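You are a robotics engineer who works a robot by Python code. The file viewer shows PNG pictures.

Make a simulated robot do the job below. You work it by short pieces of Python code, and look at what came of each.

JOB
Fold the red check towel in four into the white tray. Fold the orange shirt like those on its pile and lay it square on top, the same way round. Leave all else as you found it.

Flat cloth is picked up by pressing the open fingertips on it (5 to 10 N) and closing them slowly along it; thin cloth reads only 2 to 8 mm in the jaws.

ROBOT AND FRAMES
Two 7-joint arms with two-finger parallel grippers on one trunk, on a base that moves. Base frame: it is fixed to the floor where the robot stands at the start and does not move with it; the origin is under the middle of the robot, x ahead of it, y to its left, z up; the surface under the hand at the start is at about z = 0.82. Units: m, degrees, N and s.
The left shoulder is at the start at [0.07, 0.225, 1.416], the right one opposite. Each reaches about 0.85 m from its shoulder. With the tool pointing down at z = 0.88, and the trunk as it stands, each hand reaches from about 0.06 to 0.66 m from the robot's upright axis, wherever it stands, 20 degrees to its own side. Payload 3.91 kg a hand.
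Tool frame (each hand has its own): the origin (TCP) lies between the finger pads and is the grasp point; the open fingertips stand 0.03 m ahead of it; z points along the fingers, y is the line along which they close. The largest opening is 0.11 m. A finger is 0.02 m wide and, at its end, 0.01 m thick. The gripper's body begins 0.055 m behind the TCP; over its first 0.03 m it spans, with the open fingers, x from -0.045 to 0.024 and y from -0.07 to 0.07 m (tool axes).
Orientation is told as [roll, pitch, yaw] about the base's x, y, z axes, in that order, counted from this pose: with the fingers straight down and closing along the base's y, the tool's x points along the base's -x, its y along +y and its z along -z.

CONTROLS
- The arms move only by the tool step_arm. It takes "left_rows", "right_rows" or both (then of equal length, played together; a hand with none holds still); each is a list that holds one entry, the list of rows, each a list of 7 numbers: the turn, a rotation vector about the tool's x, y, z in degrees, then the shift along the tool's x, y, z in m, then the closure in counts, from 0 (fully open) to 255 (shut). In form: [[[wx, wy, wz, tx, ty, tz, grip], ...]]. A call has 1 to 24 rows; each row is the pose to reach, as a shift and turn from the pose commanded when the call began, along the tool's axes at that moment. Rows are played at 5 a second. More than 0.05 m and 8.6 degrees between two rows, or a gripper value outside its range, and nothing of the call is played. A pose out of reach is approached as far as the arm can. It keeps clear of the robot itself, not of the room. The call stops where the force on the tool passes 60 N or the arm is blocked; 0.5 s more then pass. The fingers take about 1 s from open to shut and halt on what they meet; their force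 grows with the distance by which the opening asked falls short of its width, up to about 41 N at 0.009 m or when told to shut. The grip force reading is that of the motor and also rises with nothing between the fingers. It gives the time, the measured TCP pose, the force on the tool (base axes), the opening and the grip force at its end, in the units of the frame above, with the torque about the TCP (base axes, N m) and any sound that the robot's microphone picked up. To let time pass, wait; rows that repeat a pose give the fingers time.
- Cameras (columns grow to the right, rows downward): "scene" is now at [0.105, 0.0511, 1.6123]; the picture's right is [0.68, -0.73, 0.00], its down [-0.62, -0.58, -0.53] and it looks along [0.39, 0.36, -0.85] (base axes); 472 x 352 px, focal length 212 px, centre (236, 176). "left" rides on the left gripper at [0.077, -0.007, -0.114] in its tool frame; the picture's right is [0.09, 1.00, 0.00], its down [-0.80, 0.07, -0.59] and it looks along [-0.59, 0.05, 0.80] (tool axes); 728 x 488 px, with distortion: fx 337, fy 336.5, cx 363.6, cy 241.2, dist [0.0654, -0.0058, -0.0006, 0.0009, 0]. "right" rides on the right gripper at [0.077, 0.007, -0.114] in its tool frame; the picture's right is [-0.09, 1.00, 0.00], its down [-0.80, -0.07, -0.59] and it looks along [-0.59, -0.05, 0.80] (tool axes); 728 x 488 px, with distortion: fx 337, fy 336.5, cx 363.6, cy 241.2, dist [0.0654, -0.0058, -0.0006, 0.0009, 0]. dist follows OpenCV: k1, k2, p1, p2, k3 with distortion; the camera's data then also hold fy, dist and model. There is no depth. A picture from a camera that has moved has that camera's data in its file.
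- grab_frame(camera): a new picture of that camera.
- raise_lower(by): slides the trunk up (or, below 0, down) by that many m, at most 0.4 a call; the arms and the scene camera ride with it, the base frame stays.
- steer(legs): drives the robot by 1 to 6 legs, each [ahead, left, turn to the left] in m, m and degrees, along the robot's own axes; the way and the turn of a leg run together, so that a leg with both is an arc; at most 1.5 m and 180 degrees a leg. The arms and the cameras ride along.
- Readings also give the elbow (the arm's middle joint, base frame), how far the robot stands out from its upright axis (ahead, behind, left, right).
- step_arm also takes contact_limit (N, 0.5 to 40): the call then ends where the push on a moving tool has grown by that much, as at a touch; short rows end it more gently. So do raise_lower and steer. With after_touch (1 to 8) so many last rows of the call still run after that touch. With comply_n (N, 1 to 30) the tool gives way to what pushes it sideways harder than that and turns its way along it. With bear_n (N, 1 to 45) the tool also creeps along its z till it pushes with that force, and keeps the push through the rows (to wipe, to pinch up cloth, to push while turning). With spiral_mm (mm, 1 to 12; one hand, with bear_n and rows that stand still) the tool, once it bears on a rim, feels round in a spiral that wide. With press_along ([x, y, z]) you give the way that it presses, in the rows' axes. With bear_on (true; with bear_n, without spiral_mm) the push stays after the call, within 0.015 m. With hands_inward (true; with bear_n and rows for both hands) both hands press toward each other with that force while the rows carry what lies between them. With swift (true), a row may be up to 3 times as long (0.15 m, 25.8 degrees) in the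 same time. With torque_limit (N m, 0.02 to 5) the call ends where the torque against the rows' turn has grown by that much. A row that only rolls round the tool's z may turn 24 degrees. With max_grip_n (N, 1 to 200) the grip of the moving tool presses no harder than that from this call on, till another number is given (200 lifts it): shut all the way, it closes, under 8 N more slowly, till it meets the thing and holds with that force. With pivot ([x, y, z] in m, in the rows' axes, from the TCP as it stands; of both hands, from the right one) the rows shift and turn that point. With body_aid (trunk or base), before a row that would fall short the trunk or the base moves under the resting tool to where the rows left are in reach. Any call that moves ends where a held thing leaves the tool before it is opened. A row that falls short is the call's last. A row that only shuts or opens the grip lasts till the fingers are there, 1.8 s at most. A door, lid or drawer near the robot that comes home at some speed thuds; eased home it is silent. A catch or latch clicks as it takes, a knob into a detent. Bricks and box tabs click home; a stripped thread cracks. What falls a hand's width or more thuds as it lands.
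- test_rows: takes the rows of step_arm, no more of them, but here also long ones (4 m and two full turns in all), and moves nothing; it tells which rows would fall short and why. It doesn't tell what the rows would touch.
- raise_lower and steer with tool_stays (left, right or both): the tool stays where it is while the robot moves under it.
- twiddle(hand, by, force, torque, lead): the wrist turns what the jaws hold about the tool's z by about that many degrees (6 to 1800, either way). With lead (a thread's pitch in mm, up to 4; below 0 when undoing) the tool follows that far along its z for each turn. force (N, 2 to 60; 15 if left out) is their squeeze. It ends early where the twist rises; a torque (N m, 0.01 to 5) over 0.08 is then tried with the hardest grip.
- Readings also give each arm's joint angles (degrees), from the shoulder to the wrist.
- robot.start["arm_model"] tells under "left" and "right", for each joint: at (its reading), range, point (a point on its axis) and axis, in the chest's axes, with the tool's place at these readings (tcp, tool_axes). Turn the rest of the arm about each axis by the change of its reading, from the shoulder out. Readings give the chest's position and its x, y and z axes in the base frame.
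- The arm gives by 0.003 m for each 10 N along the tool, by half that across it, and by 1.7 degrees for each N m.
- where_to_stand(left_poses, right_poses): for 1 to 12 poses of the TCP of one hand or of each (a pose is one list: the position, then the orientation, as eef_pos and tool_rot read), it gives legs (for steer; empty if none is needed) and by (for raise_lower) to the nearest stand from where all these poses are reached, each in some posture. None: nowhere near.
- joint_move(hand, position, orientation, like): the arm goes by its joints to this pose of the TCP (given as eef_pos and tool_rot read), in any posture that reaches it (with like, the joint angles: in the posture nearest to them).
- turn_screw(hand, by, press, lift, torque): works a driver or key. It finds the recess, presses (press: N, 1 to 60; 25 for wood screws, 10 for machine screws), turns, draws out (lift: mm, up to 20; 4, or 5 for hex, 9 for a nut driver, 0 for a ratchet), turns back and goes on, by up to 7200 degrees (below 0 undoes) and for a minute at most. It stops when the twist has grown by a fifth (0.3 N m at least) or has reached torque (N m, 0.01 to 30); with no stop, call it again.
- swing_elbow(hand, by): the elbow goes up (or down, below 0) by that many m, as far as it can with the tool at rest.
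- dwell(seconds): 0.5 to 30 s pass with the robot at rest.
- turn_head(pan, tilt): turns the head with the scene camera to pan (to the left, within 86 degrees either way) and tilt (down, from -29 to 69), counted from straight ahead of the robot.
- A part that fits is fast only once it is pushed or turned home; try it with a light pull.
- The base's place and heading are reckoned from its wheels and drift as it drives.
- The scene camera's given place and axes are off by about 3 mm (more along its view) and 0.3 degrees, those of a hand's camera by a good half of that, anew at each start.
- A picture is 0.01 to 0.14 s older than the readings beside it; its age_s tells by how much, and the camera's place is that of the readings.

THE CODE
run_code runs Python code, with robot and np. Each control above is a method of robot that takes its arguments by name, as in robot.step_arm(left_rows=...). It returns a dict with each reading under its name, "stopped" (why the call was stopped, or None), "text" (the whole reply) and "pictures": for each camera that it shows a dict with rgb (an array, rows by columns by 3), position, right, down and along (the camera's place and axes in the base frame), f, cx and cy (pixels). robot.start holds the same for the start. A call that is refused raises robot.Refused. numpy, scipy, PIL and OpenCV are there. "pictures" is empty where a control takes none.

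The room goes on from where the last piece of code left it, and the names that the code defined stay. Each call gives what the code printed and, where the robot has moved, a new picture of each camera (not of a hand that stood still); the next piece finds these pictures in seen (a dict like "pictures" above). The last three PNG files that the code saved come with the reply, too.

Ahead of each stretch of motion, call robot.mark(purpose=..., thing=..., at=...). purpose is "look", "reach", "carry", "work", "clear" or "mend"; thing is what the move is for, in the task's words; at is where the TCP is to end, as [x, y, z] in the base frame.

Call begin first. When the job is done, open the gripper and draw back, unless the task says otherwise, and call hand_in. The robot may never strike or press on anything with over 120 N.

Request:
begin()

```text
The code runs in /workdir/runs/start0.
clock: 0.0
left_eef_pos: [0.3601, 0.5038, 1.0228]
left_tool_rot: [-0.1, 0.1, 0.0]
left_wrist_force: [0.0, 0.0, 0.0]
left_wrist_torque: [0.0, 0.0, 0.0]
left_finger_gap: 0.1099
left_grip_force: 0.1
left_joint angles: [1.6, 85.8, -21.7, 95.4, -70.4, -6.1, 95.2]
left_elbow: [0.089, 0.524, 1.387]
right_eef_pos: [0.3703, 0.0637, 1.0613]
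right_tool_rot: [0.0, 0.1, 0.0]
right_wrist_force: [0.0, 0.0, 0.0]
right_wrist_torque: [0.0, 0.0, 0.0]
right_finger_gap: 0.1099
right_grip_force: 0.1
right_joint angles: [8.0, -7.1, -43.8, 103.3, 1.3, -113.8, 43.1]
right_elbow: [0.126, -0.174, 1.125]
trunk travel left (down, up): [-0.911, 0.029]
robot x, y, heading: [0.0049, -0.002, -0.3]
stands out: [0.42, 0.26, 0.58, 0.28]
chest position: [0.0038, 0.0037, 1.4156]
chest axes: [[1.0, 0.0, -0.0027], [0.0, 1.0, -0.0026], [0.0027, 0.0026, 1.0]]
head pan, tilt: [42.7, 57.9]
at 0 s; pictures: scene, right, left
```

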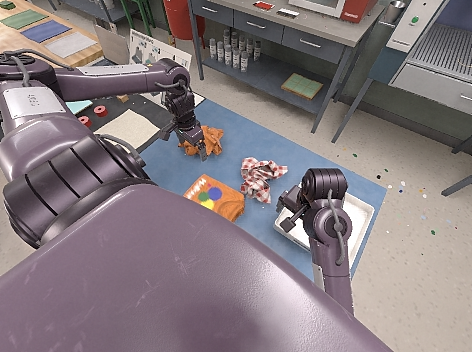

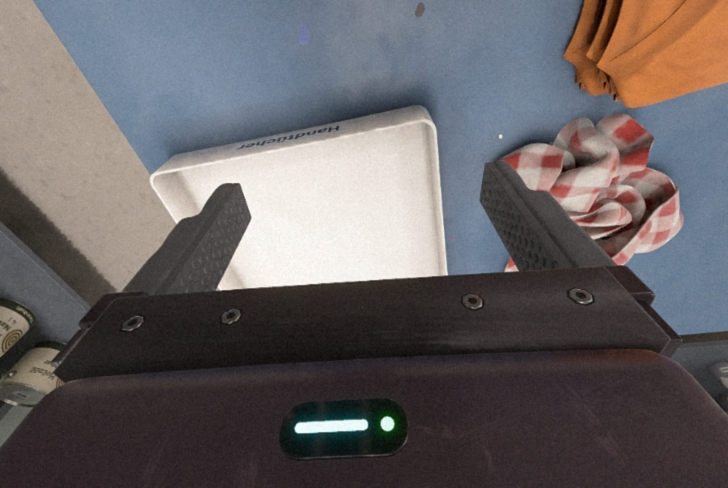

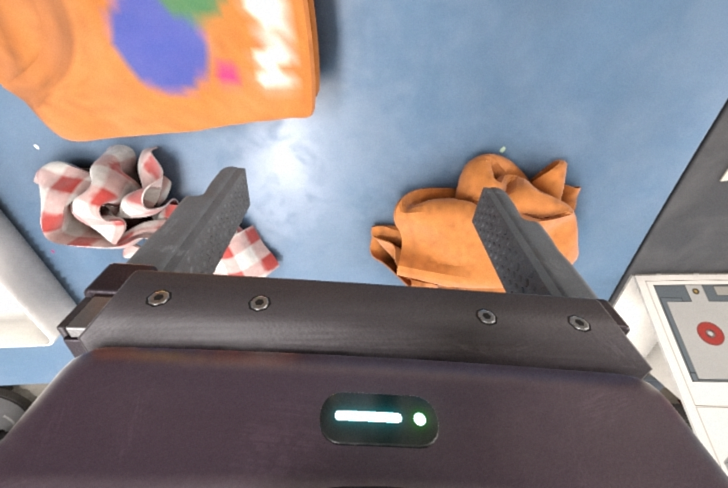

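```python
from PIL import Image
import cv2
S=robot.start
print(S.keys())
for k,p in S['pictures'].items():
    print(k,{a:(b if a!='rgb' else b.shape) for a,b in p.items()})
im=S['pictures']['scene']['rgb']
Image.fromarray(im).resize((472*3,352*3),Image.LANCZOS).save('scene0.png')
Image.fromarray(im[100:290,140:400]).resize((260*5,190*5),Image.LANCZOS).save('scene0c.png')
print(S['arm_model'])
print(S['text'])
```

```text
dict_keys(['stopped', 'text', 'clock', 'left_eef_pos', 'left_tool_rot', 'left_wrist_force', 'left_wrist_torque', 'left_finger_gap', 'left_grip_force', 'left_joint angles', 'left_elbow', 'right_eef_pos', 'right_tool_rot', 'right_wrist_force', 'right_wrist_torque', 'right_finger_gap', 'right_grip_force', 'right_joint angles', 'right_elbow', 'trunk travel left (down, up)', 'robot x, y, heading', 'stands out', 'chest position', 'chest axes', 'head pan, tilt', 'pictures', 'arm_model'])
scene {'position': array([0.105 , 0.0511, 1.6123]), 'right': array([ 6.787e-01, -7.344e-01,  1.000e-04]), 'down': array([-0.6234, -0.5762, -0.5285]), 'along': array([ 0.3882,  0.3586, -0.849 ]), 'f': 212.3, 'cx': 236.0, 'cy': 176.0, 'age_s': 0.13, 'rgb': (352, 472, 3)}
right {'position': array([0.2928, 0.071 , 1.1752]), 'right': array([ 8.830e-02,  9.961e-01, -3.000e-04]), 'down': array([ 0.8014, -0.0708,  0.594 ]), 'along': array([ 0.5916, -0.0528, -0.8044]), 'f': 337.0, 'cx': 363.6, 'cy': 241.2, 'fy': 336.5, 'dist': array([ 0.0654, -0.0058, -0.0006,  0.0009,  0.    ]), 'model': 'radial', 'age_s': 0.127, 'rgb': (488, 728, 3)}
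left {'position': array([0.2841, 0.4966, 1.1376]), 'right': array([-0.088 ,  0.9961, -0.0019]), 'down': array([0.8015, 0.0719, 0.5937]), 'along': array([ 0.5915,  0.0507, -0.8046]), 'f': 337.0, 'cx': 363.6, 'cy': 241.2, 'fy': 336.5, 'dist': array([ 0.0654, -0.0058, -0.0006,  0.0009,  0.    ]), 'model': 'radial', 'age_s': 0.134, 'rgb': (488, 728, 3)}
{'left': {'at': [1.65, 85.78, -21.68, 95.4, -70.36, -6.08, 95.24], 'range': [[-66.0, 170.0], [-23.0, 147.0], [-147.0, 147.0], [2.0, 144.0], [-84.0, 84.0], [-115.0, 115.0], [-172.0, 172.0]], 'point': [[0.0662, 0.1513, 0.0008], [0.0662, 0.2213, 0.001], [0.0664, 0.3111, -0.0054], [0.0857, 0.52, -0.0271], [0.3543, 0.5056, -0.1235], [0.3539, 0.4979, -0.1981], [0.3541, 0.4981, -0.2531]], 'axis': [[0.0, -1.0, -0.0026], [0.9995, -0.0001, 0.0314], [-0.0023, -0.9975, 0.071], [-0.3401, -0.066, -0.9381], [-0.0908, -0.9906, 0.1026], [-0.9958, 0.091, -0.0036], [-0.0039, -0.0031, 1.0]], 'slides': [False, False, False, False, False, False, False], 'tcp': [0.3546, 0.4985, -0.3881], 'tool_axes': [[-1.0, -0.0004, -0.0039], [-0.0004, 1.0, 0.0031], [0.0039, 0.0031, -1.0]]}, 'right': {'at': [8.01, -7.07, -43.82, 103.32, 1.27, -113.85, 43.1], 'range': [[-66.0, 170.0], [-23.0, 147.0], [-147.0, 147.0], [2.0, 144.0], [-84.0, 84.0], [-115.0, 115.0], [-172.0, 172.0]], 'point': [[0.0662, -0.1587, 0.0], [0.0662, -0.2287, -0.0002], [0.0789, -0.2174, -0.0886], [0.1225, -0.1773, -0.2911], [0.314, 0.0105, -0.1925], [0.3639, 0.0573, -0.1618], [0.3641, 0.0575, -0.2168]], 'axis': [[0.0, -1.0, -0.0026], [-0.9899, 0.0004, -0.1419], [0.1408, 0.1257, -0.982], [0.698, -0.716, 0.0084], [0.2988, 0.2805, -0.9121], [0.6835, -0.73, -0.0006], [0.004, 0.0046, -1.0]], 'slides': [False, False, False, False, False, False, False], 'tcp': [0.3647, 0.0581, -0.3518], 'tool_axes':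 [[-1.0, -0.0003, -0.004], [-0.0003, 1.0, 0.0046], [0.004, 0.0046, -1.0]]}}
clock: 0.0
left_eef_pos: [0.3601, 0.5038, 1.0228]
left_tool_rot: [-0.1, 0.1, 0.0]
left_wrist_force: [0.0, 0.0, 0.0]
left_wrist_torque: [0.0, 0.0, 0.0]
left_finger_gap: 0.1099
left_grip_force: 0.1
left_joint angles: [1.6, 85.8, -21.7, 95.4, -70.4, -6.1, 95.2]
left_elbow: [0.089, 0.524, 1.387]
right_eef_pos: [0.3703, 0.0637, 1.0613]
right_tool_rot: [0.0, 0.1, 0.0]
right_wrist_force: [0.0, 0.0, 0.0]
right_wrist_torque: [0.0, 0.0, 0.0]
right_finger_gap: 0.1099
right_grip_force: 0.1
right_joint angles: [8.0, -7.1, -43.8, 103.3, 1.3, -113.8, 43.1]
right_elbow: [0.126, -0.174, 1.125]
trunk travel left (down, up): [-0.911, 0.029]
robot x, y, heading: [0.0049, -0.002, -0.3]
stands out: [0.42, 0.26, 0.58, 0.28]
chest position: [0.0038, 0.0037, 1.4156]
chest axes: [[1.0, 0.0, -0.0027], [0.0, 1.0, -0.0026], [0.0027, 0.0026, 1.0]]
head pan, tilt: [42.7, 57.9]
at 0 s; pictures: scene0.png, scene0c.png
```

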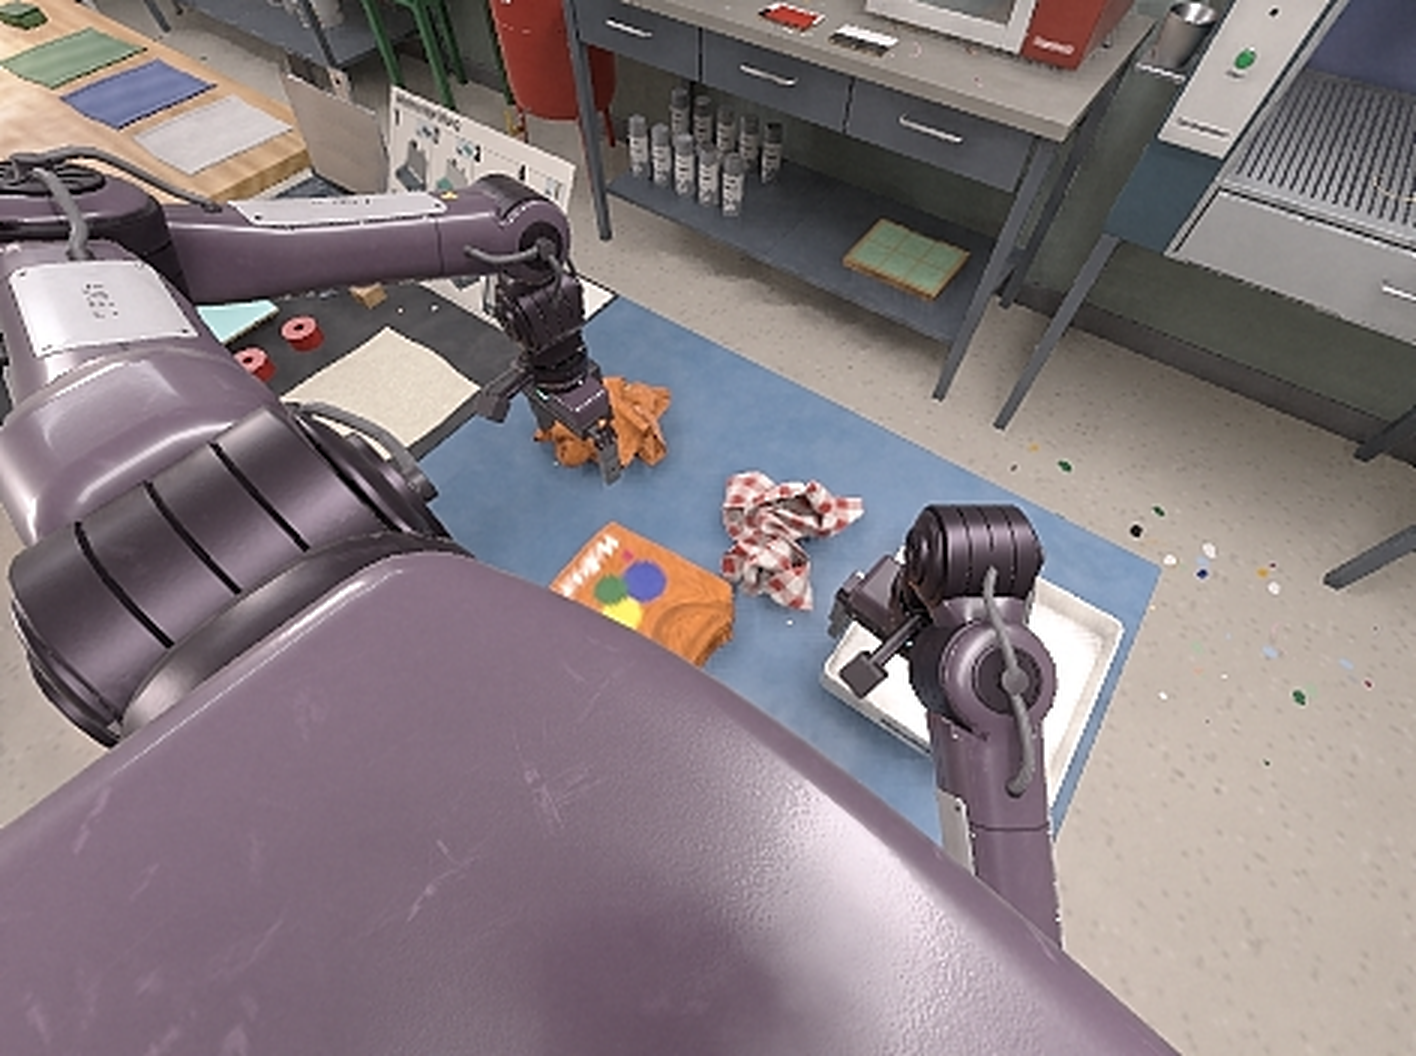

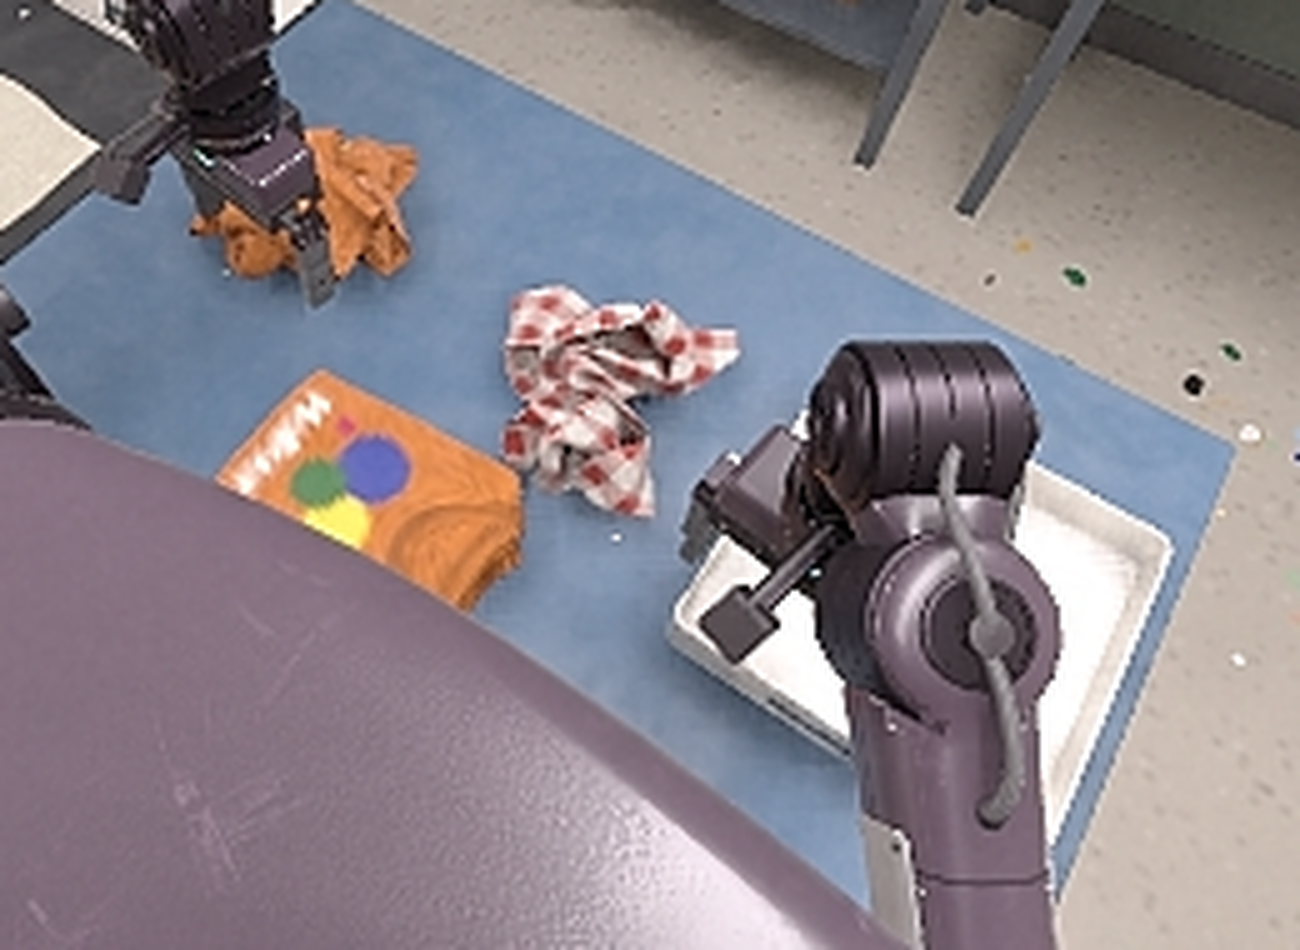

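```python
from PIL import ImageDraw
from scipy.spatial.transform import Rotation as R
def proj(p,P):
    P=np.asarray(P,float); d=P-p['position']
    x=d@p['right']; y=d@p['down']; z=d@p['along']
    z=np.where(z<1e-3,np.nan,z)
    a=x/z;b=y/z
    if 'dist' in p:
        k1,k2,p1,p2,k3=p['dist']; r2=a*a+b*b
        r2=np.where(r2>3,np.nan,r2)
        f=1+k1*r2+k2*r2**2+k3*r2**3
        a,b=a*f+2*p1*a*b+p2*(r2+2*a*a), b*f+p1*(r2+2*b*b)+2*p2*a*b
    return np.stack([p['f']*a+p['cx'],p.get('fy',p['f'])*b+p['cy']],-1)
def ray(p,u,v):
    if 'dist' in p:
        K=np.array([[p['f'],0,p['cx']],[0,p['fy'],p['cy']],[0,0,1]])
        a,b=cv2.undistortPoints(np.array([[[u,v]]],float),K,np.array(p['dist']))[0,0]
    else: a=(u-p['cx'])/p['f'];b=(v-p['cy'])/p['f']
    d=a*p['right']+b*p['down']+p['along']
    return d/np.linalg.norm(d)
def hit(p,u,v,z=0.82):
    d=ray(p,u,v); return p['position']+d*(z-p['position'][2])/d[2]
def tri(obs):
    A=np.zeros((3,3));b=np.zeros(3)
    for p,u,v in obs:
        d=ray(p,u,v);M=np.eye(3)-np.outer(d,d);A+=M;b+=M@p['position']
    X=np.linalg.solve(A,b)
    return X,[np.round(proj(p,X)-[u,v],1) for p,u,v in obs]
def ortho(p,xr=(0.0,0.9),yr=(-0.4,1.0),z=0.82,s=1000,name=None,grid=0.1,marks=()):
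    # up = +x, left=+y
    H=int((xr[1]-xr[0])*s);W=int((yr[1]-yr[0])*s)
    X=xr[1]-np.arange(H)/s;Y=yr[1]-np.arange(W)/s
    XX,YY=np.meshgrid(X,Y,indexing='ij')
    uv=np.nan_to_num(proj(p,np.stack([XX,YY,np.full_like(XX,z)],-1)),nan=-100).astype(np.float32)
    im=cv2.remap(p['rgb'],uv[...,0],uv[...,1],cv2.INTER_CUBIC)
    I=Image.fromarray(im);D=ImageDraw.Draw(I,'RGBA')
    if grid:
        for x in np.arange(np.ceil(xr[0]/grid-1e-6)*grid,xr[1],grid):
            D.line([(0,(xr[1]-x)*s),(W,(xr[1]-x)*s)],fill=(255,255,0,70));D.text((2,(xr[1]-x)*s-11),'%.2f'%x,fill=(255,255,0,255))
        for y in np.arange(np.ceil(yr[0]/grid-1e-6)*grid,yr[1],grid):
            D.line([((yr[1]-y)*s,0),((yr[1]-y)*s,H)],fill=(255,255,0,70));D.text(((yr[1]-y)*s+2,2),'%.2f'%y,fill=(255,255,0,255))
    for m in marks:
        u=(yr[1]-m[1])*s;v=(xr[1]-m[0])*s
        D.ellipse([u-4,v-4,u+4,v+4],outline=(0,255,0,255))
    if name:I.save(name)
    return I
P0=S['pictures']
ortho(P0['scene'],name='o_s.png');ortho(P0['left'],name='o_l.png');ortho(P0['right'],name='o_r.png')
```

```text
at 0 s; pictures: o_s.png, o_l.png, o_r.png
```

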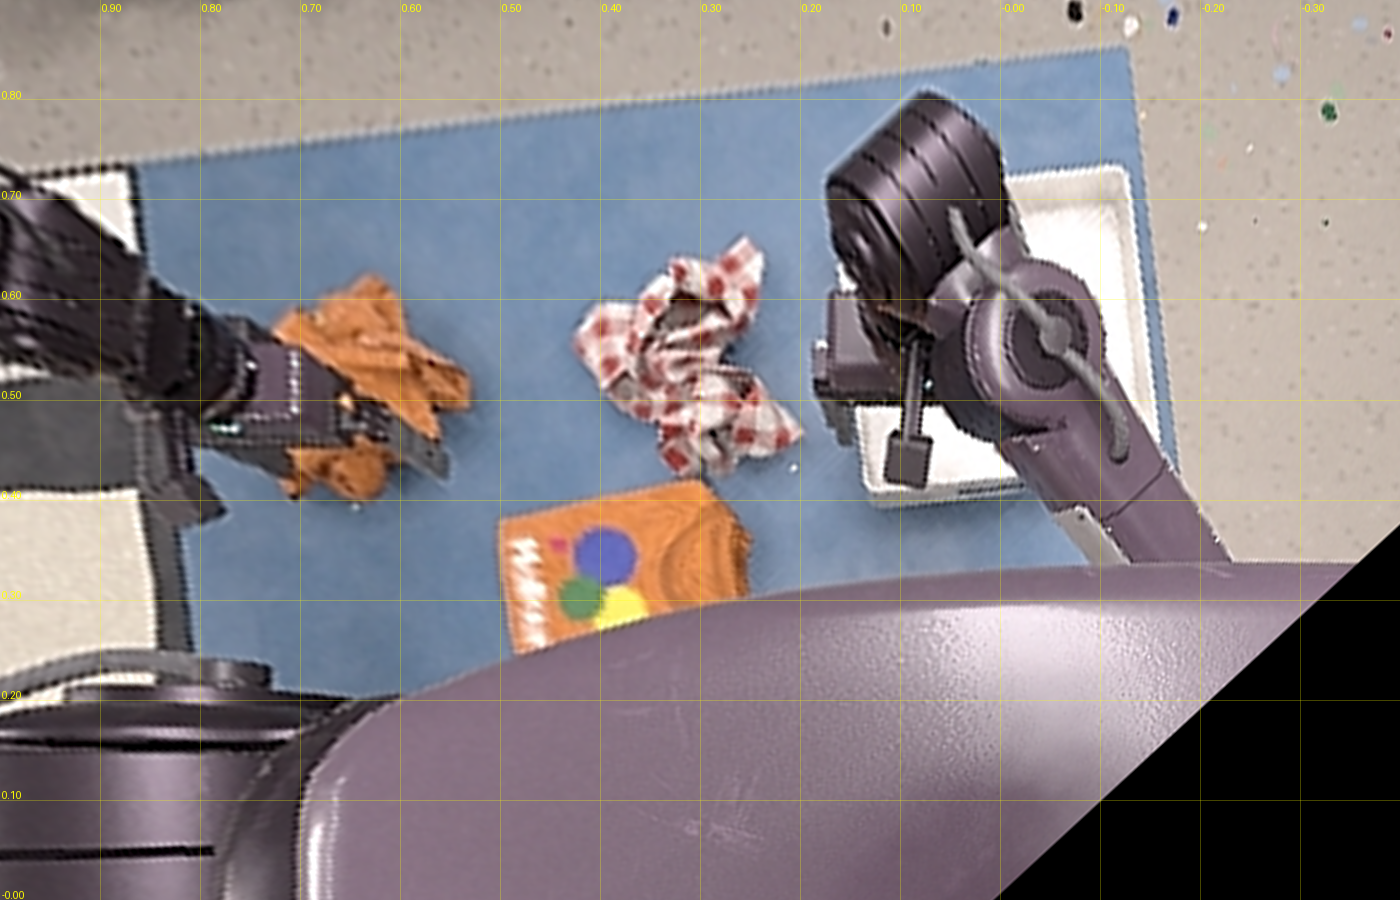

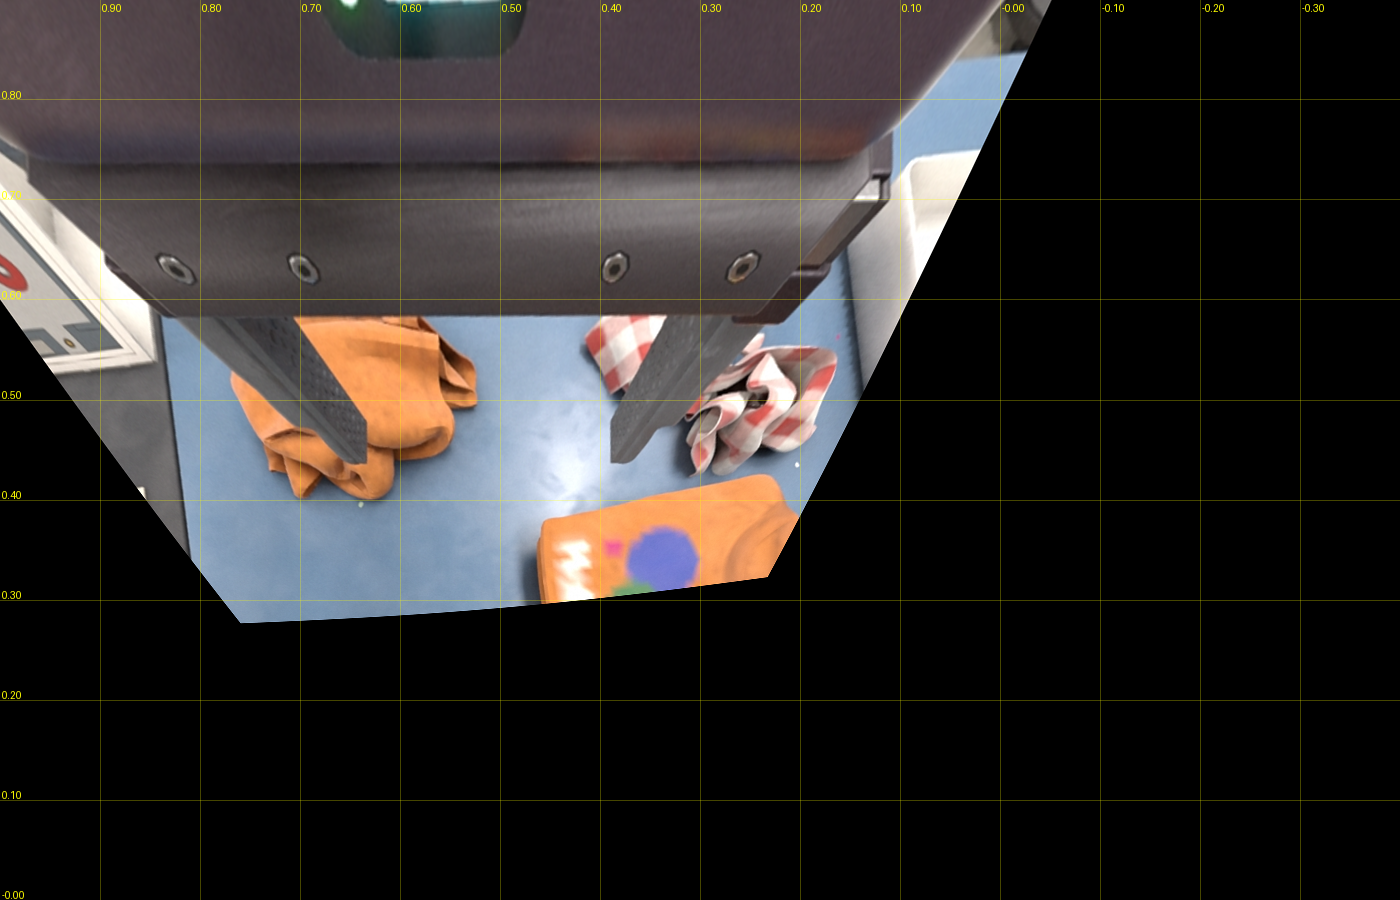

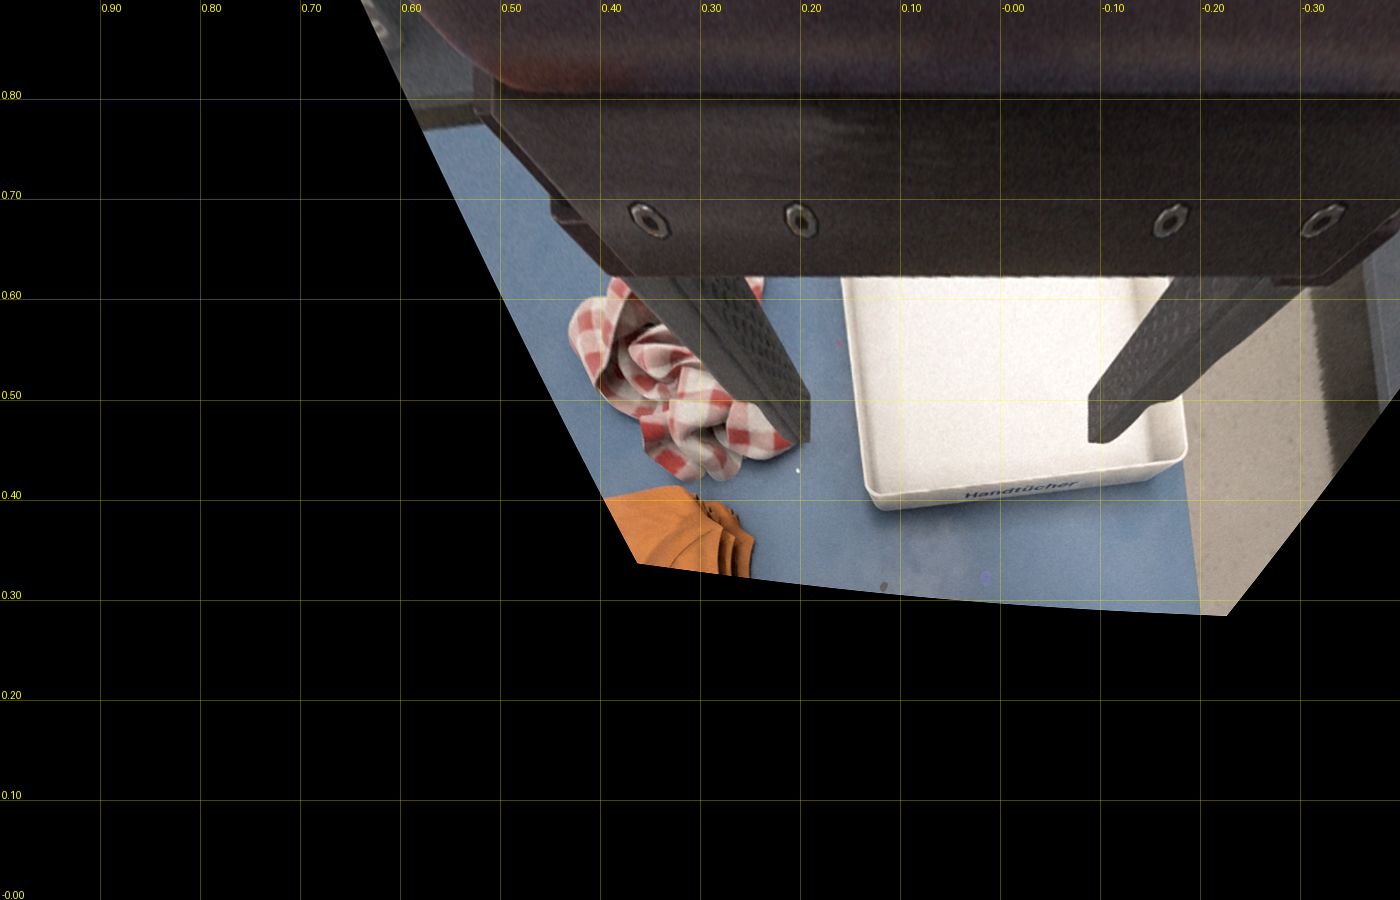

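```python
robot.mark(purpose="look",thing="table edge and the way along it",at=[0.36,0.50,1.02])
r=robot.turn_head(pan=84,tilt=40)
print(r['text'])
g=robot.grab_frame(camera='scene');p=g['pictures']['scene'];PA=p
Image.fromarray(p['rgb']).resize((472*3,352*3),Image.LANCZOS).save('a.png')
ortho(p,xr=(-0.6,1.0),yr=(-0.2,2.4),s=500,name='b.png',grid=0.2)
```

```text
clock: 1.5
left_eef_pos: [0.3604, 0.5036, 1.0225]
left_tool_rot: [-0.2, 0.2, 0.0]
left_wrist_force: [0.4, -0.3, 0.4]
left_wrist_torque: [0.07, 0.08, -0.05]
left_finger_gap: 0.1099
left_grip_force: 0.0
left_joint angles: [1.8, 85.5, -21.6, 95.2, -70.7, -6.2, 95.1]
left_elbow: [0.09, 0.523, 1.385]
right_eef_pos: [0.3701, 0.0635, 1.0617]
right_tool_rot: [-0.1, 0.1, 0.0]
right_wrist_force: [-0.2, -0.1, 0.1]
right_wrist_torque: [0.05, -0.02, -0.01]
right_finger_gap: 0.1099
right_grip_force: 0.1
right_joint angles: [8.0, -7.1, -43.8, 103.4, 1.3, -114.0, 43.1]
right_elbow: [0.126, -0.174, 1.125]
trunk travel left (down, up): [-0.911, 0.029]
robot x, y, heading: [0.0049, -0.002, -0.3]
stands out: [0.42, 0.26, 0.58, 0.28]
chest position: [0.0038, 0.0037, 1.4156]
chest axes: [[1.0, 0.0, -0.0027], [0.0, 1.0, -0.0026], [0.0027, 0.0026, 1.0]]
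head pan, tilt: [84.0, 40.0]
at 1 s; pictures: scene, a.png, b.png
```

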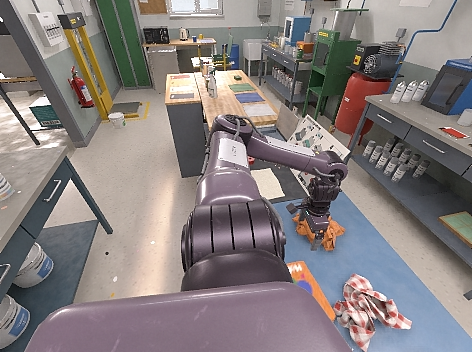

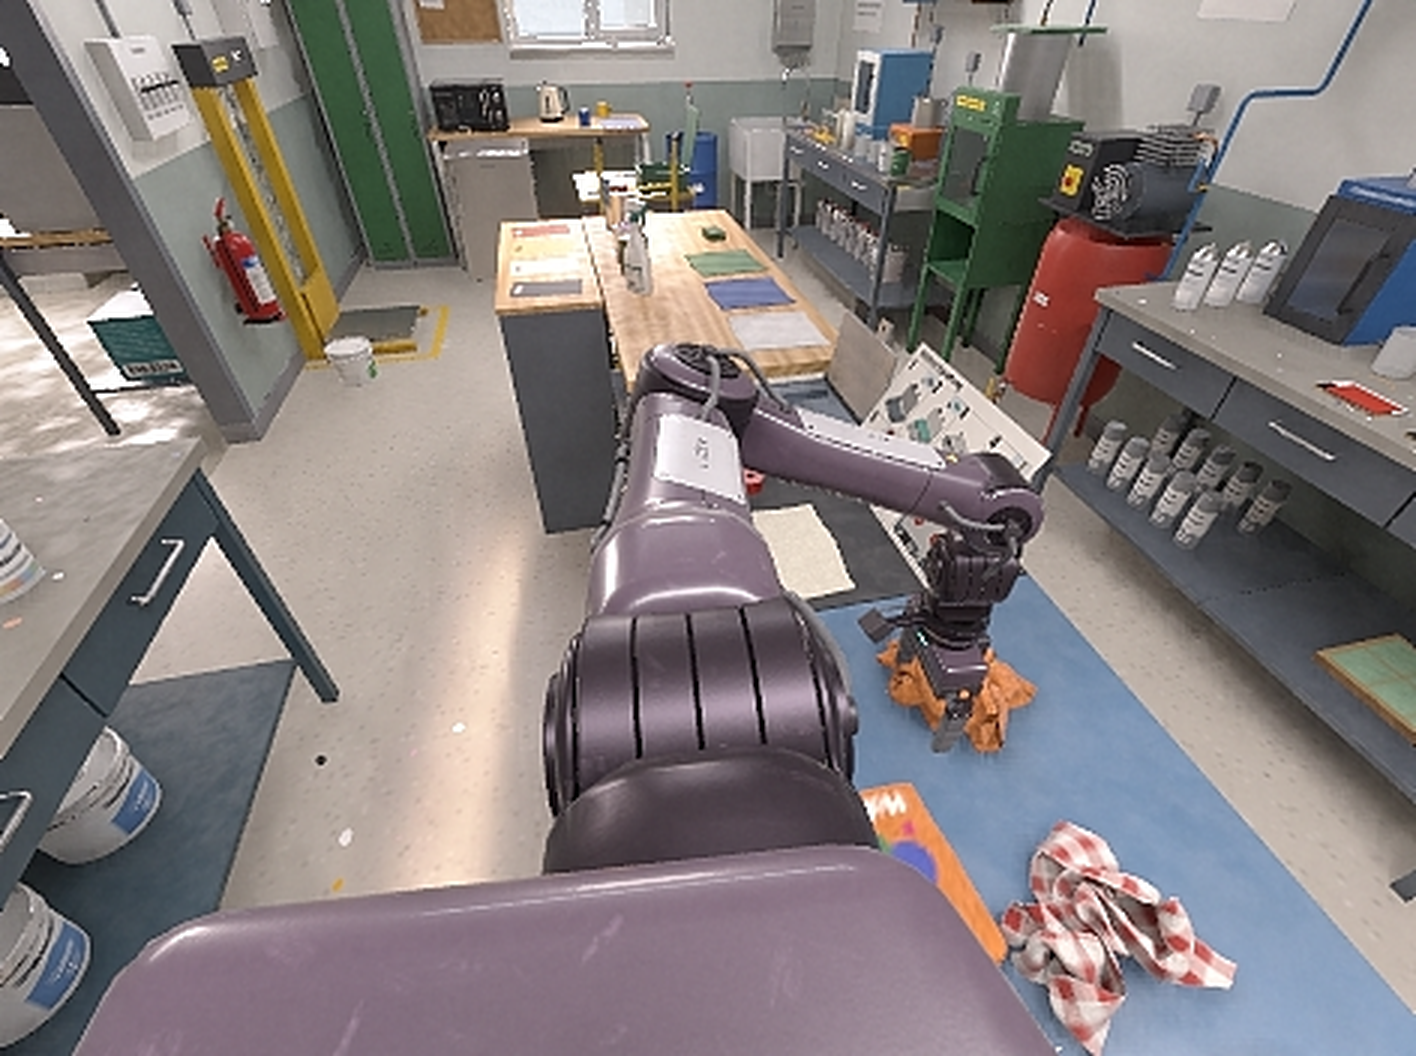

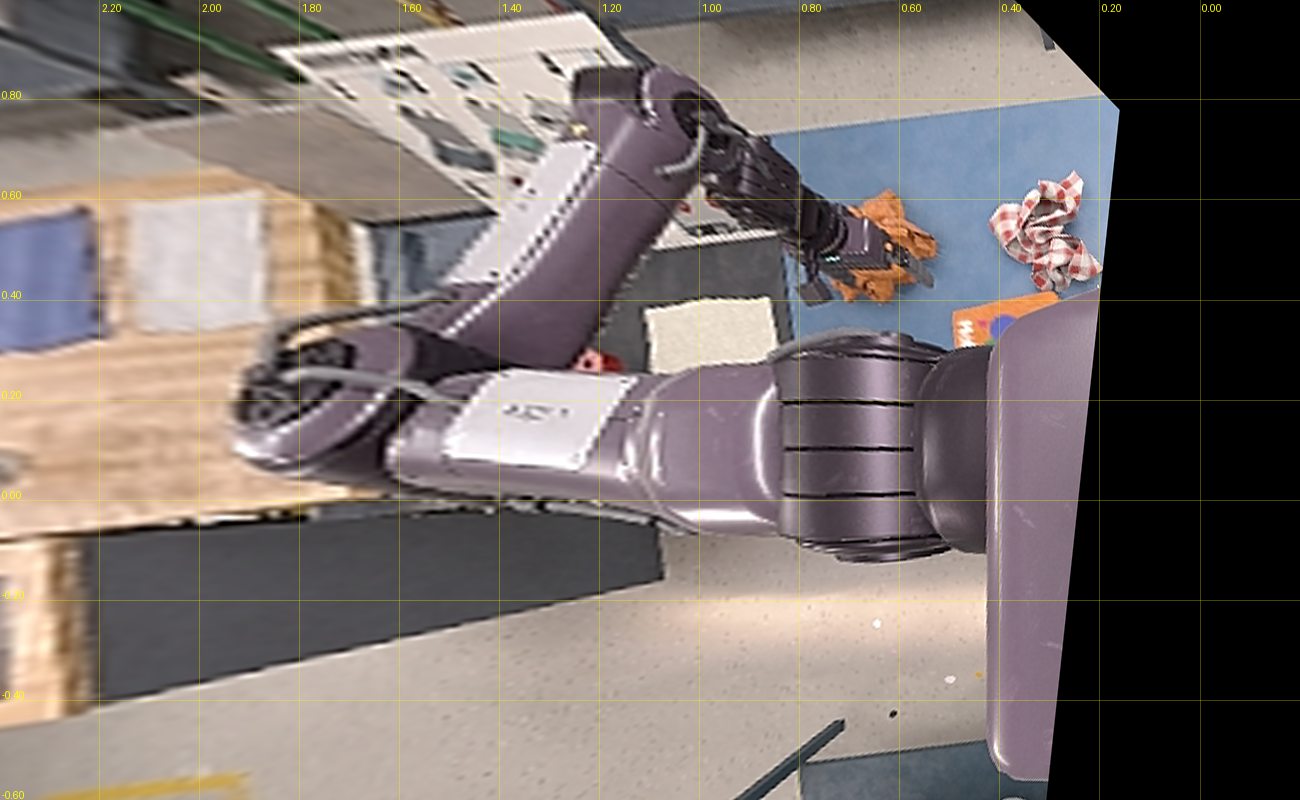

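```python
robot.mark(purpose="reach",thing="red check towel",at=[0.36,0.50,1.02])
r=robot.turn_head(pan=0,tilt=60)
PB=robot.grab_frame(camera='scene')['pictures']['scene']
r=robot.steer(legs=[[-0.02,0.29,6.9]],tool_stays='both')
print(r['text'])
TH=np.radians(6.6);RT=R.from_euler('z',TH).as_matrix()
def T2B(p): return RT@np.asarray(p,float)
def B2T(p): return RT.T@np.asarray(p,float)
def camT(p):
    q=dict(p)
    for k in('position','right','down','along'): q[k]=B2T(p[k])
    return q
def grab(c): return camT(robot.grab_frame(camera=c)['pictures'][c])
ortho(camT(PB),xr=(0.1,0.9),yr=(-0.35,0.9),name='a.png')
ps=grab('scene');ortho(ps,xr=(0.1,0.9),yr=(-0.35,0.9),name='b.png')
```

```text
clock: 6.1
left_eef_pos: [0.3602, 0.5055, 1.0228]
left_tool_rot: [-0.2, -0.1, -0.1]
left_wrist_force: [0.5, -1.7, -0.3]
left_wrist_torque: [0.4, 0.01, -0.02]
left_finger_gap: 0.1099
left_grip_force: 0.1
left_joint angles: [12.2, 72.6, -23.5, 102.2, -82.8, -18.8, 104.4]
left_elbow: [0.087, 0.591, 1.325]
right_eef_pos: [0.3706, 0.0654, 1.0611]
right_tool_rot: [0.1, 0.3, 0.2]
right_wrist_force: [-0.1, -0.1, 0.4]
right_wrist_torque: [0.08, 0.04, -0.03]
right_finger_gap: 0.1099
right_grip_force: 0.2
right_joint angles: [1.4, -0.7, -33.1, 113.8, 0.8, -115.3, 33.9]
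right_elbow: [0.094, -0.128, 1.116]
trunk travel left (down, up): [-0.911, 0.029]
robot x, y, heading: [-0.0086, 0.079, 1.4]
stands out: [0.43, 0.26, 0.58, 0.29]
chest position: [-0.0027, 0.0824, 1.4156]
chest axes: [[0.9995, 0.0303, -0.0027], [-0.0303, 0.9995, -0.0022], [0.0027, 0.0023, 1.0]]
head pan, tilt: [-0.1, 60.0]
cut short: leg 1
at 6 s; pictures: scene, a.png, b.png
```

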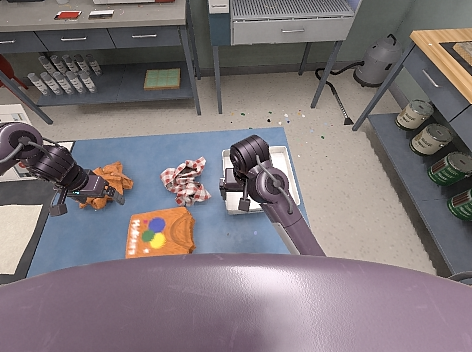

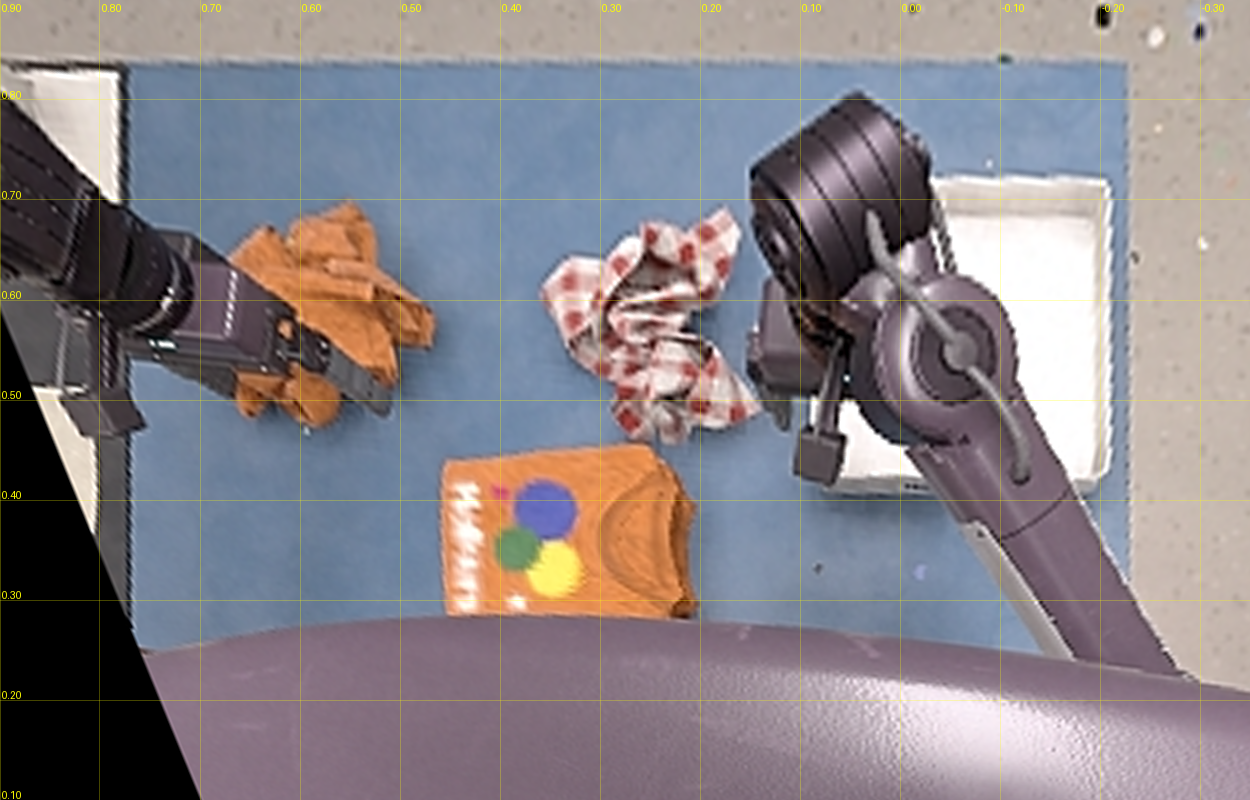

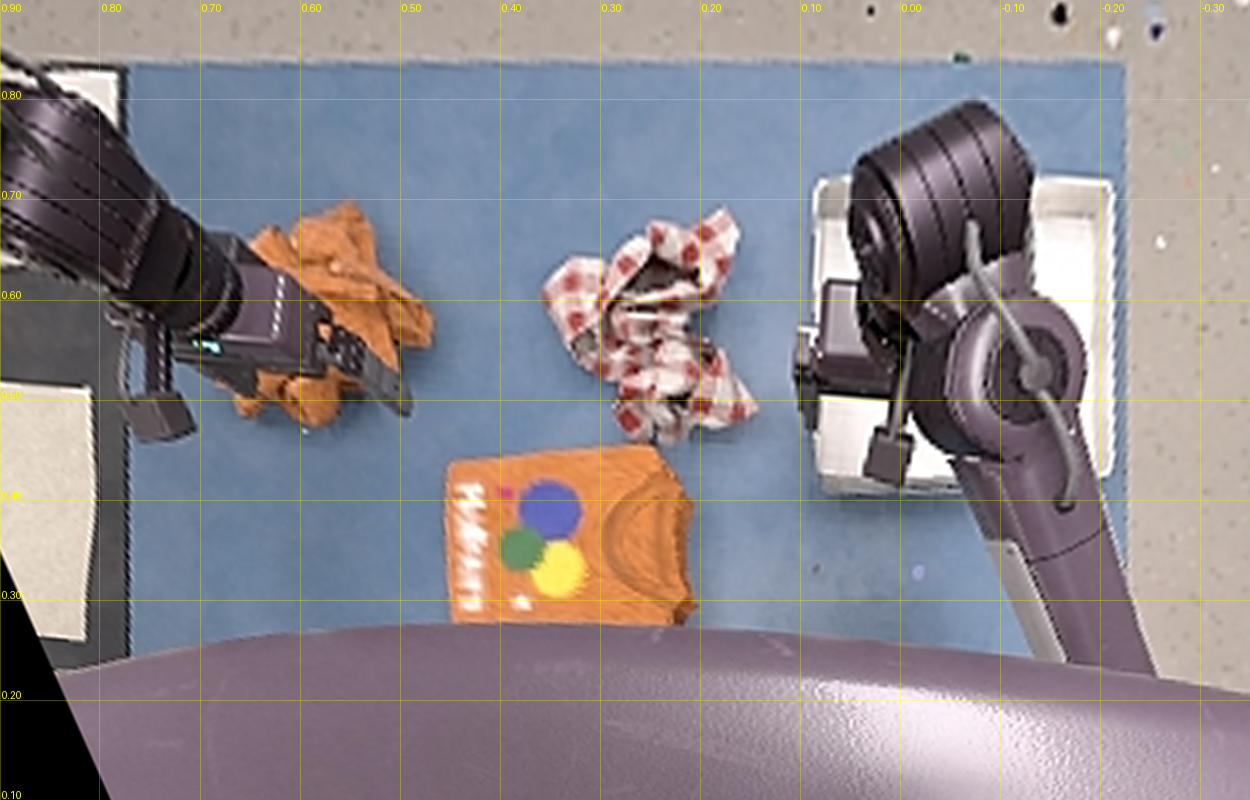

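```python
robot.mark(purpose="reach",thing="red check towel",at=[0.36,0.31,1.06])
r=robot.steer(legs=[[-0.01,0.21,5.2]])
print(r['text'])
ps=grab('scene');pr=grab('right');pl=grab('left');PR1=pr;PS1=ps;PL1=pl
ortho(ps,xr=(0.1,0.9),yr=(-0.35,0.9),name='a.png')
ortho(pr,xr=(0.3,0.8),yr=(-0.05,0.6),s=2000,z=0.83,name='b.png',grid=0.05)
```

```text
clock: 8.6
left_eef_pos: [0.2926, 0.7509, 1.0228]
left_tool_rot: [-0.3, -0.1, 5.1]
left_wrist_force: [0.5, -1.3, -1.2]
left_wrist_torque: [0.29, 0.1, -0.15]
left_finger_gap: 0.1099
left_grip_force: 0.1
left_joint angles: [12.2, 72.6, -23.5, 102.2, -82.9, -18.8, 104.5]
left_elbow: [0.012, 0.811, 1.325]
right_eef_pos: [0.3429, 0.3137, 1.0613]
right_tool_rot: [0.1, 0.3, 5.4]
right_wrist_force: [0.5, 0.0, 0.2]
right_wrist_torque: [0.11, 0.13, -0.03]
right_finger_gap: 0.1099
right_grip_force: 0.1
right_joint angles: [1.3, -0.8, -33.1, 113.8, 0.8, -115.3, 33.9]
right_elbow: [0.085, 0.096, 1.116]
trunk travel left (down, up): [-0.911, 0.029]
robot x, y, heading: [-0.0341, 0.2954, 7.0]
stands out: [0.43, 0.26, 0.58, 0.28]
chest position: [-0.0305, 0.2971, 1.4156]
chest axes: [[0.9927, 0.1207, -0.0027], [-0.1207, 0.9927, -0.0026], [0.0023, 0.003, 1.0]]
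head pan, tilt: [-0.1, 60.0]
at 9 s; pictures: scene, right, left, a.png, b.png
```

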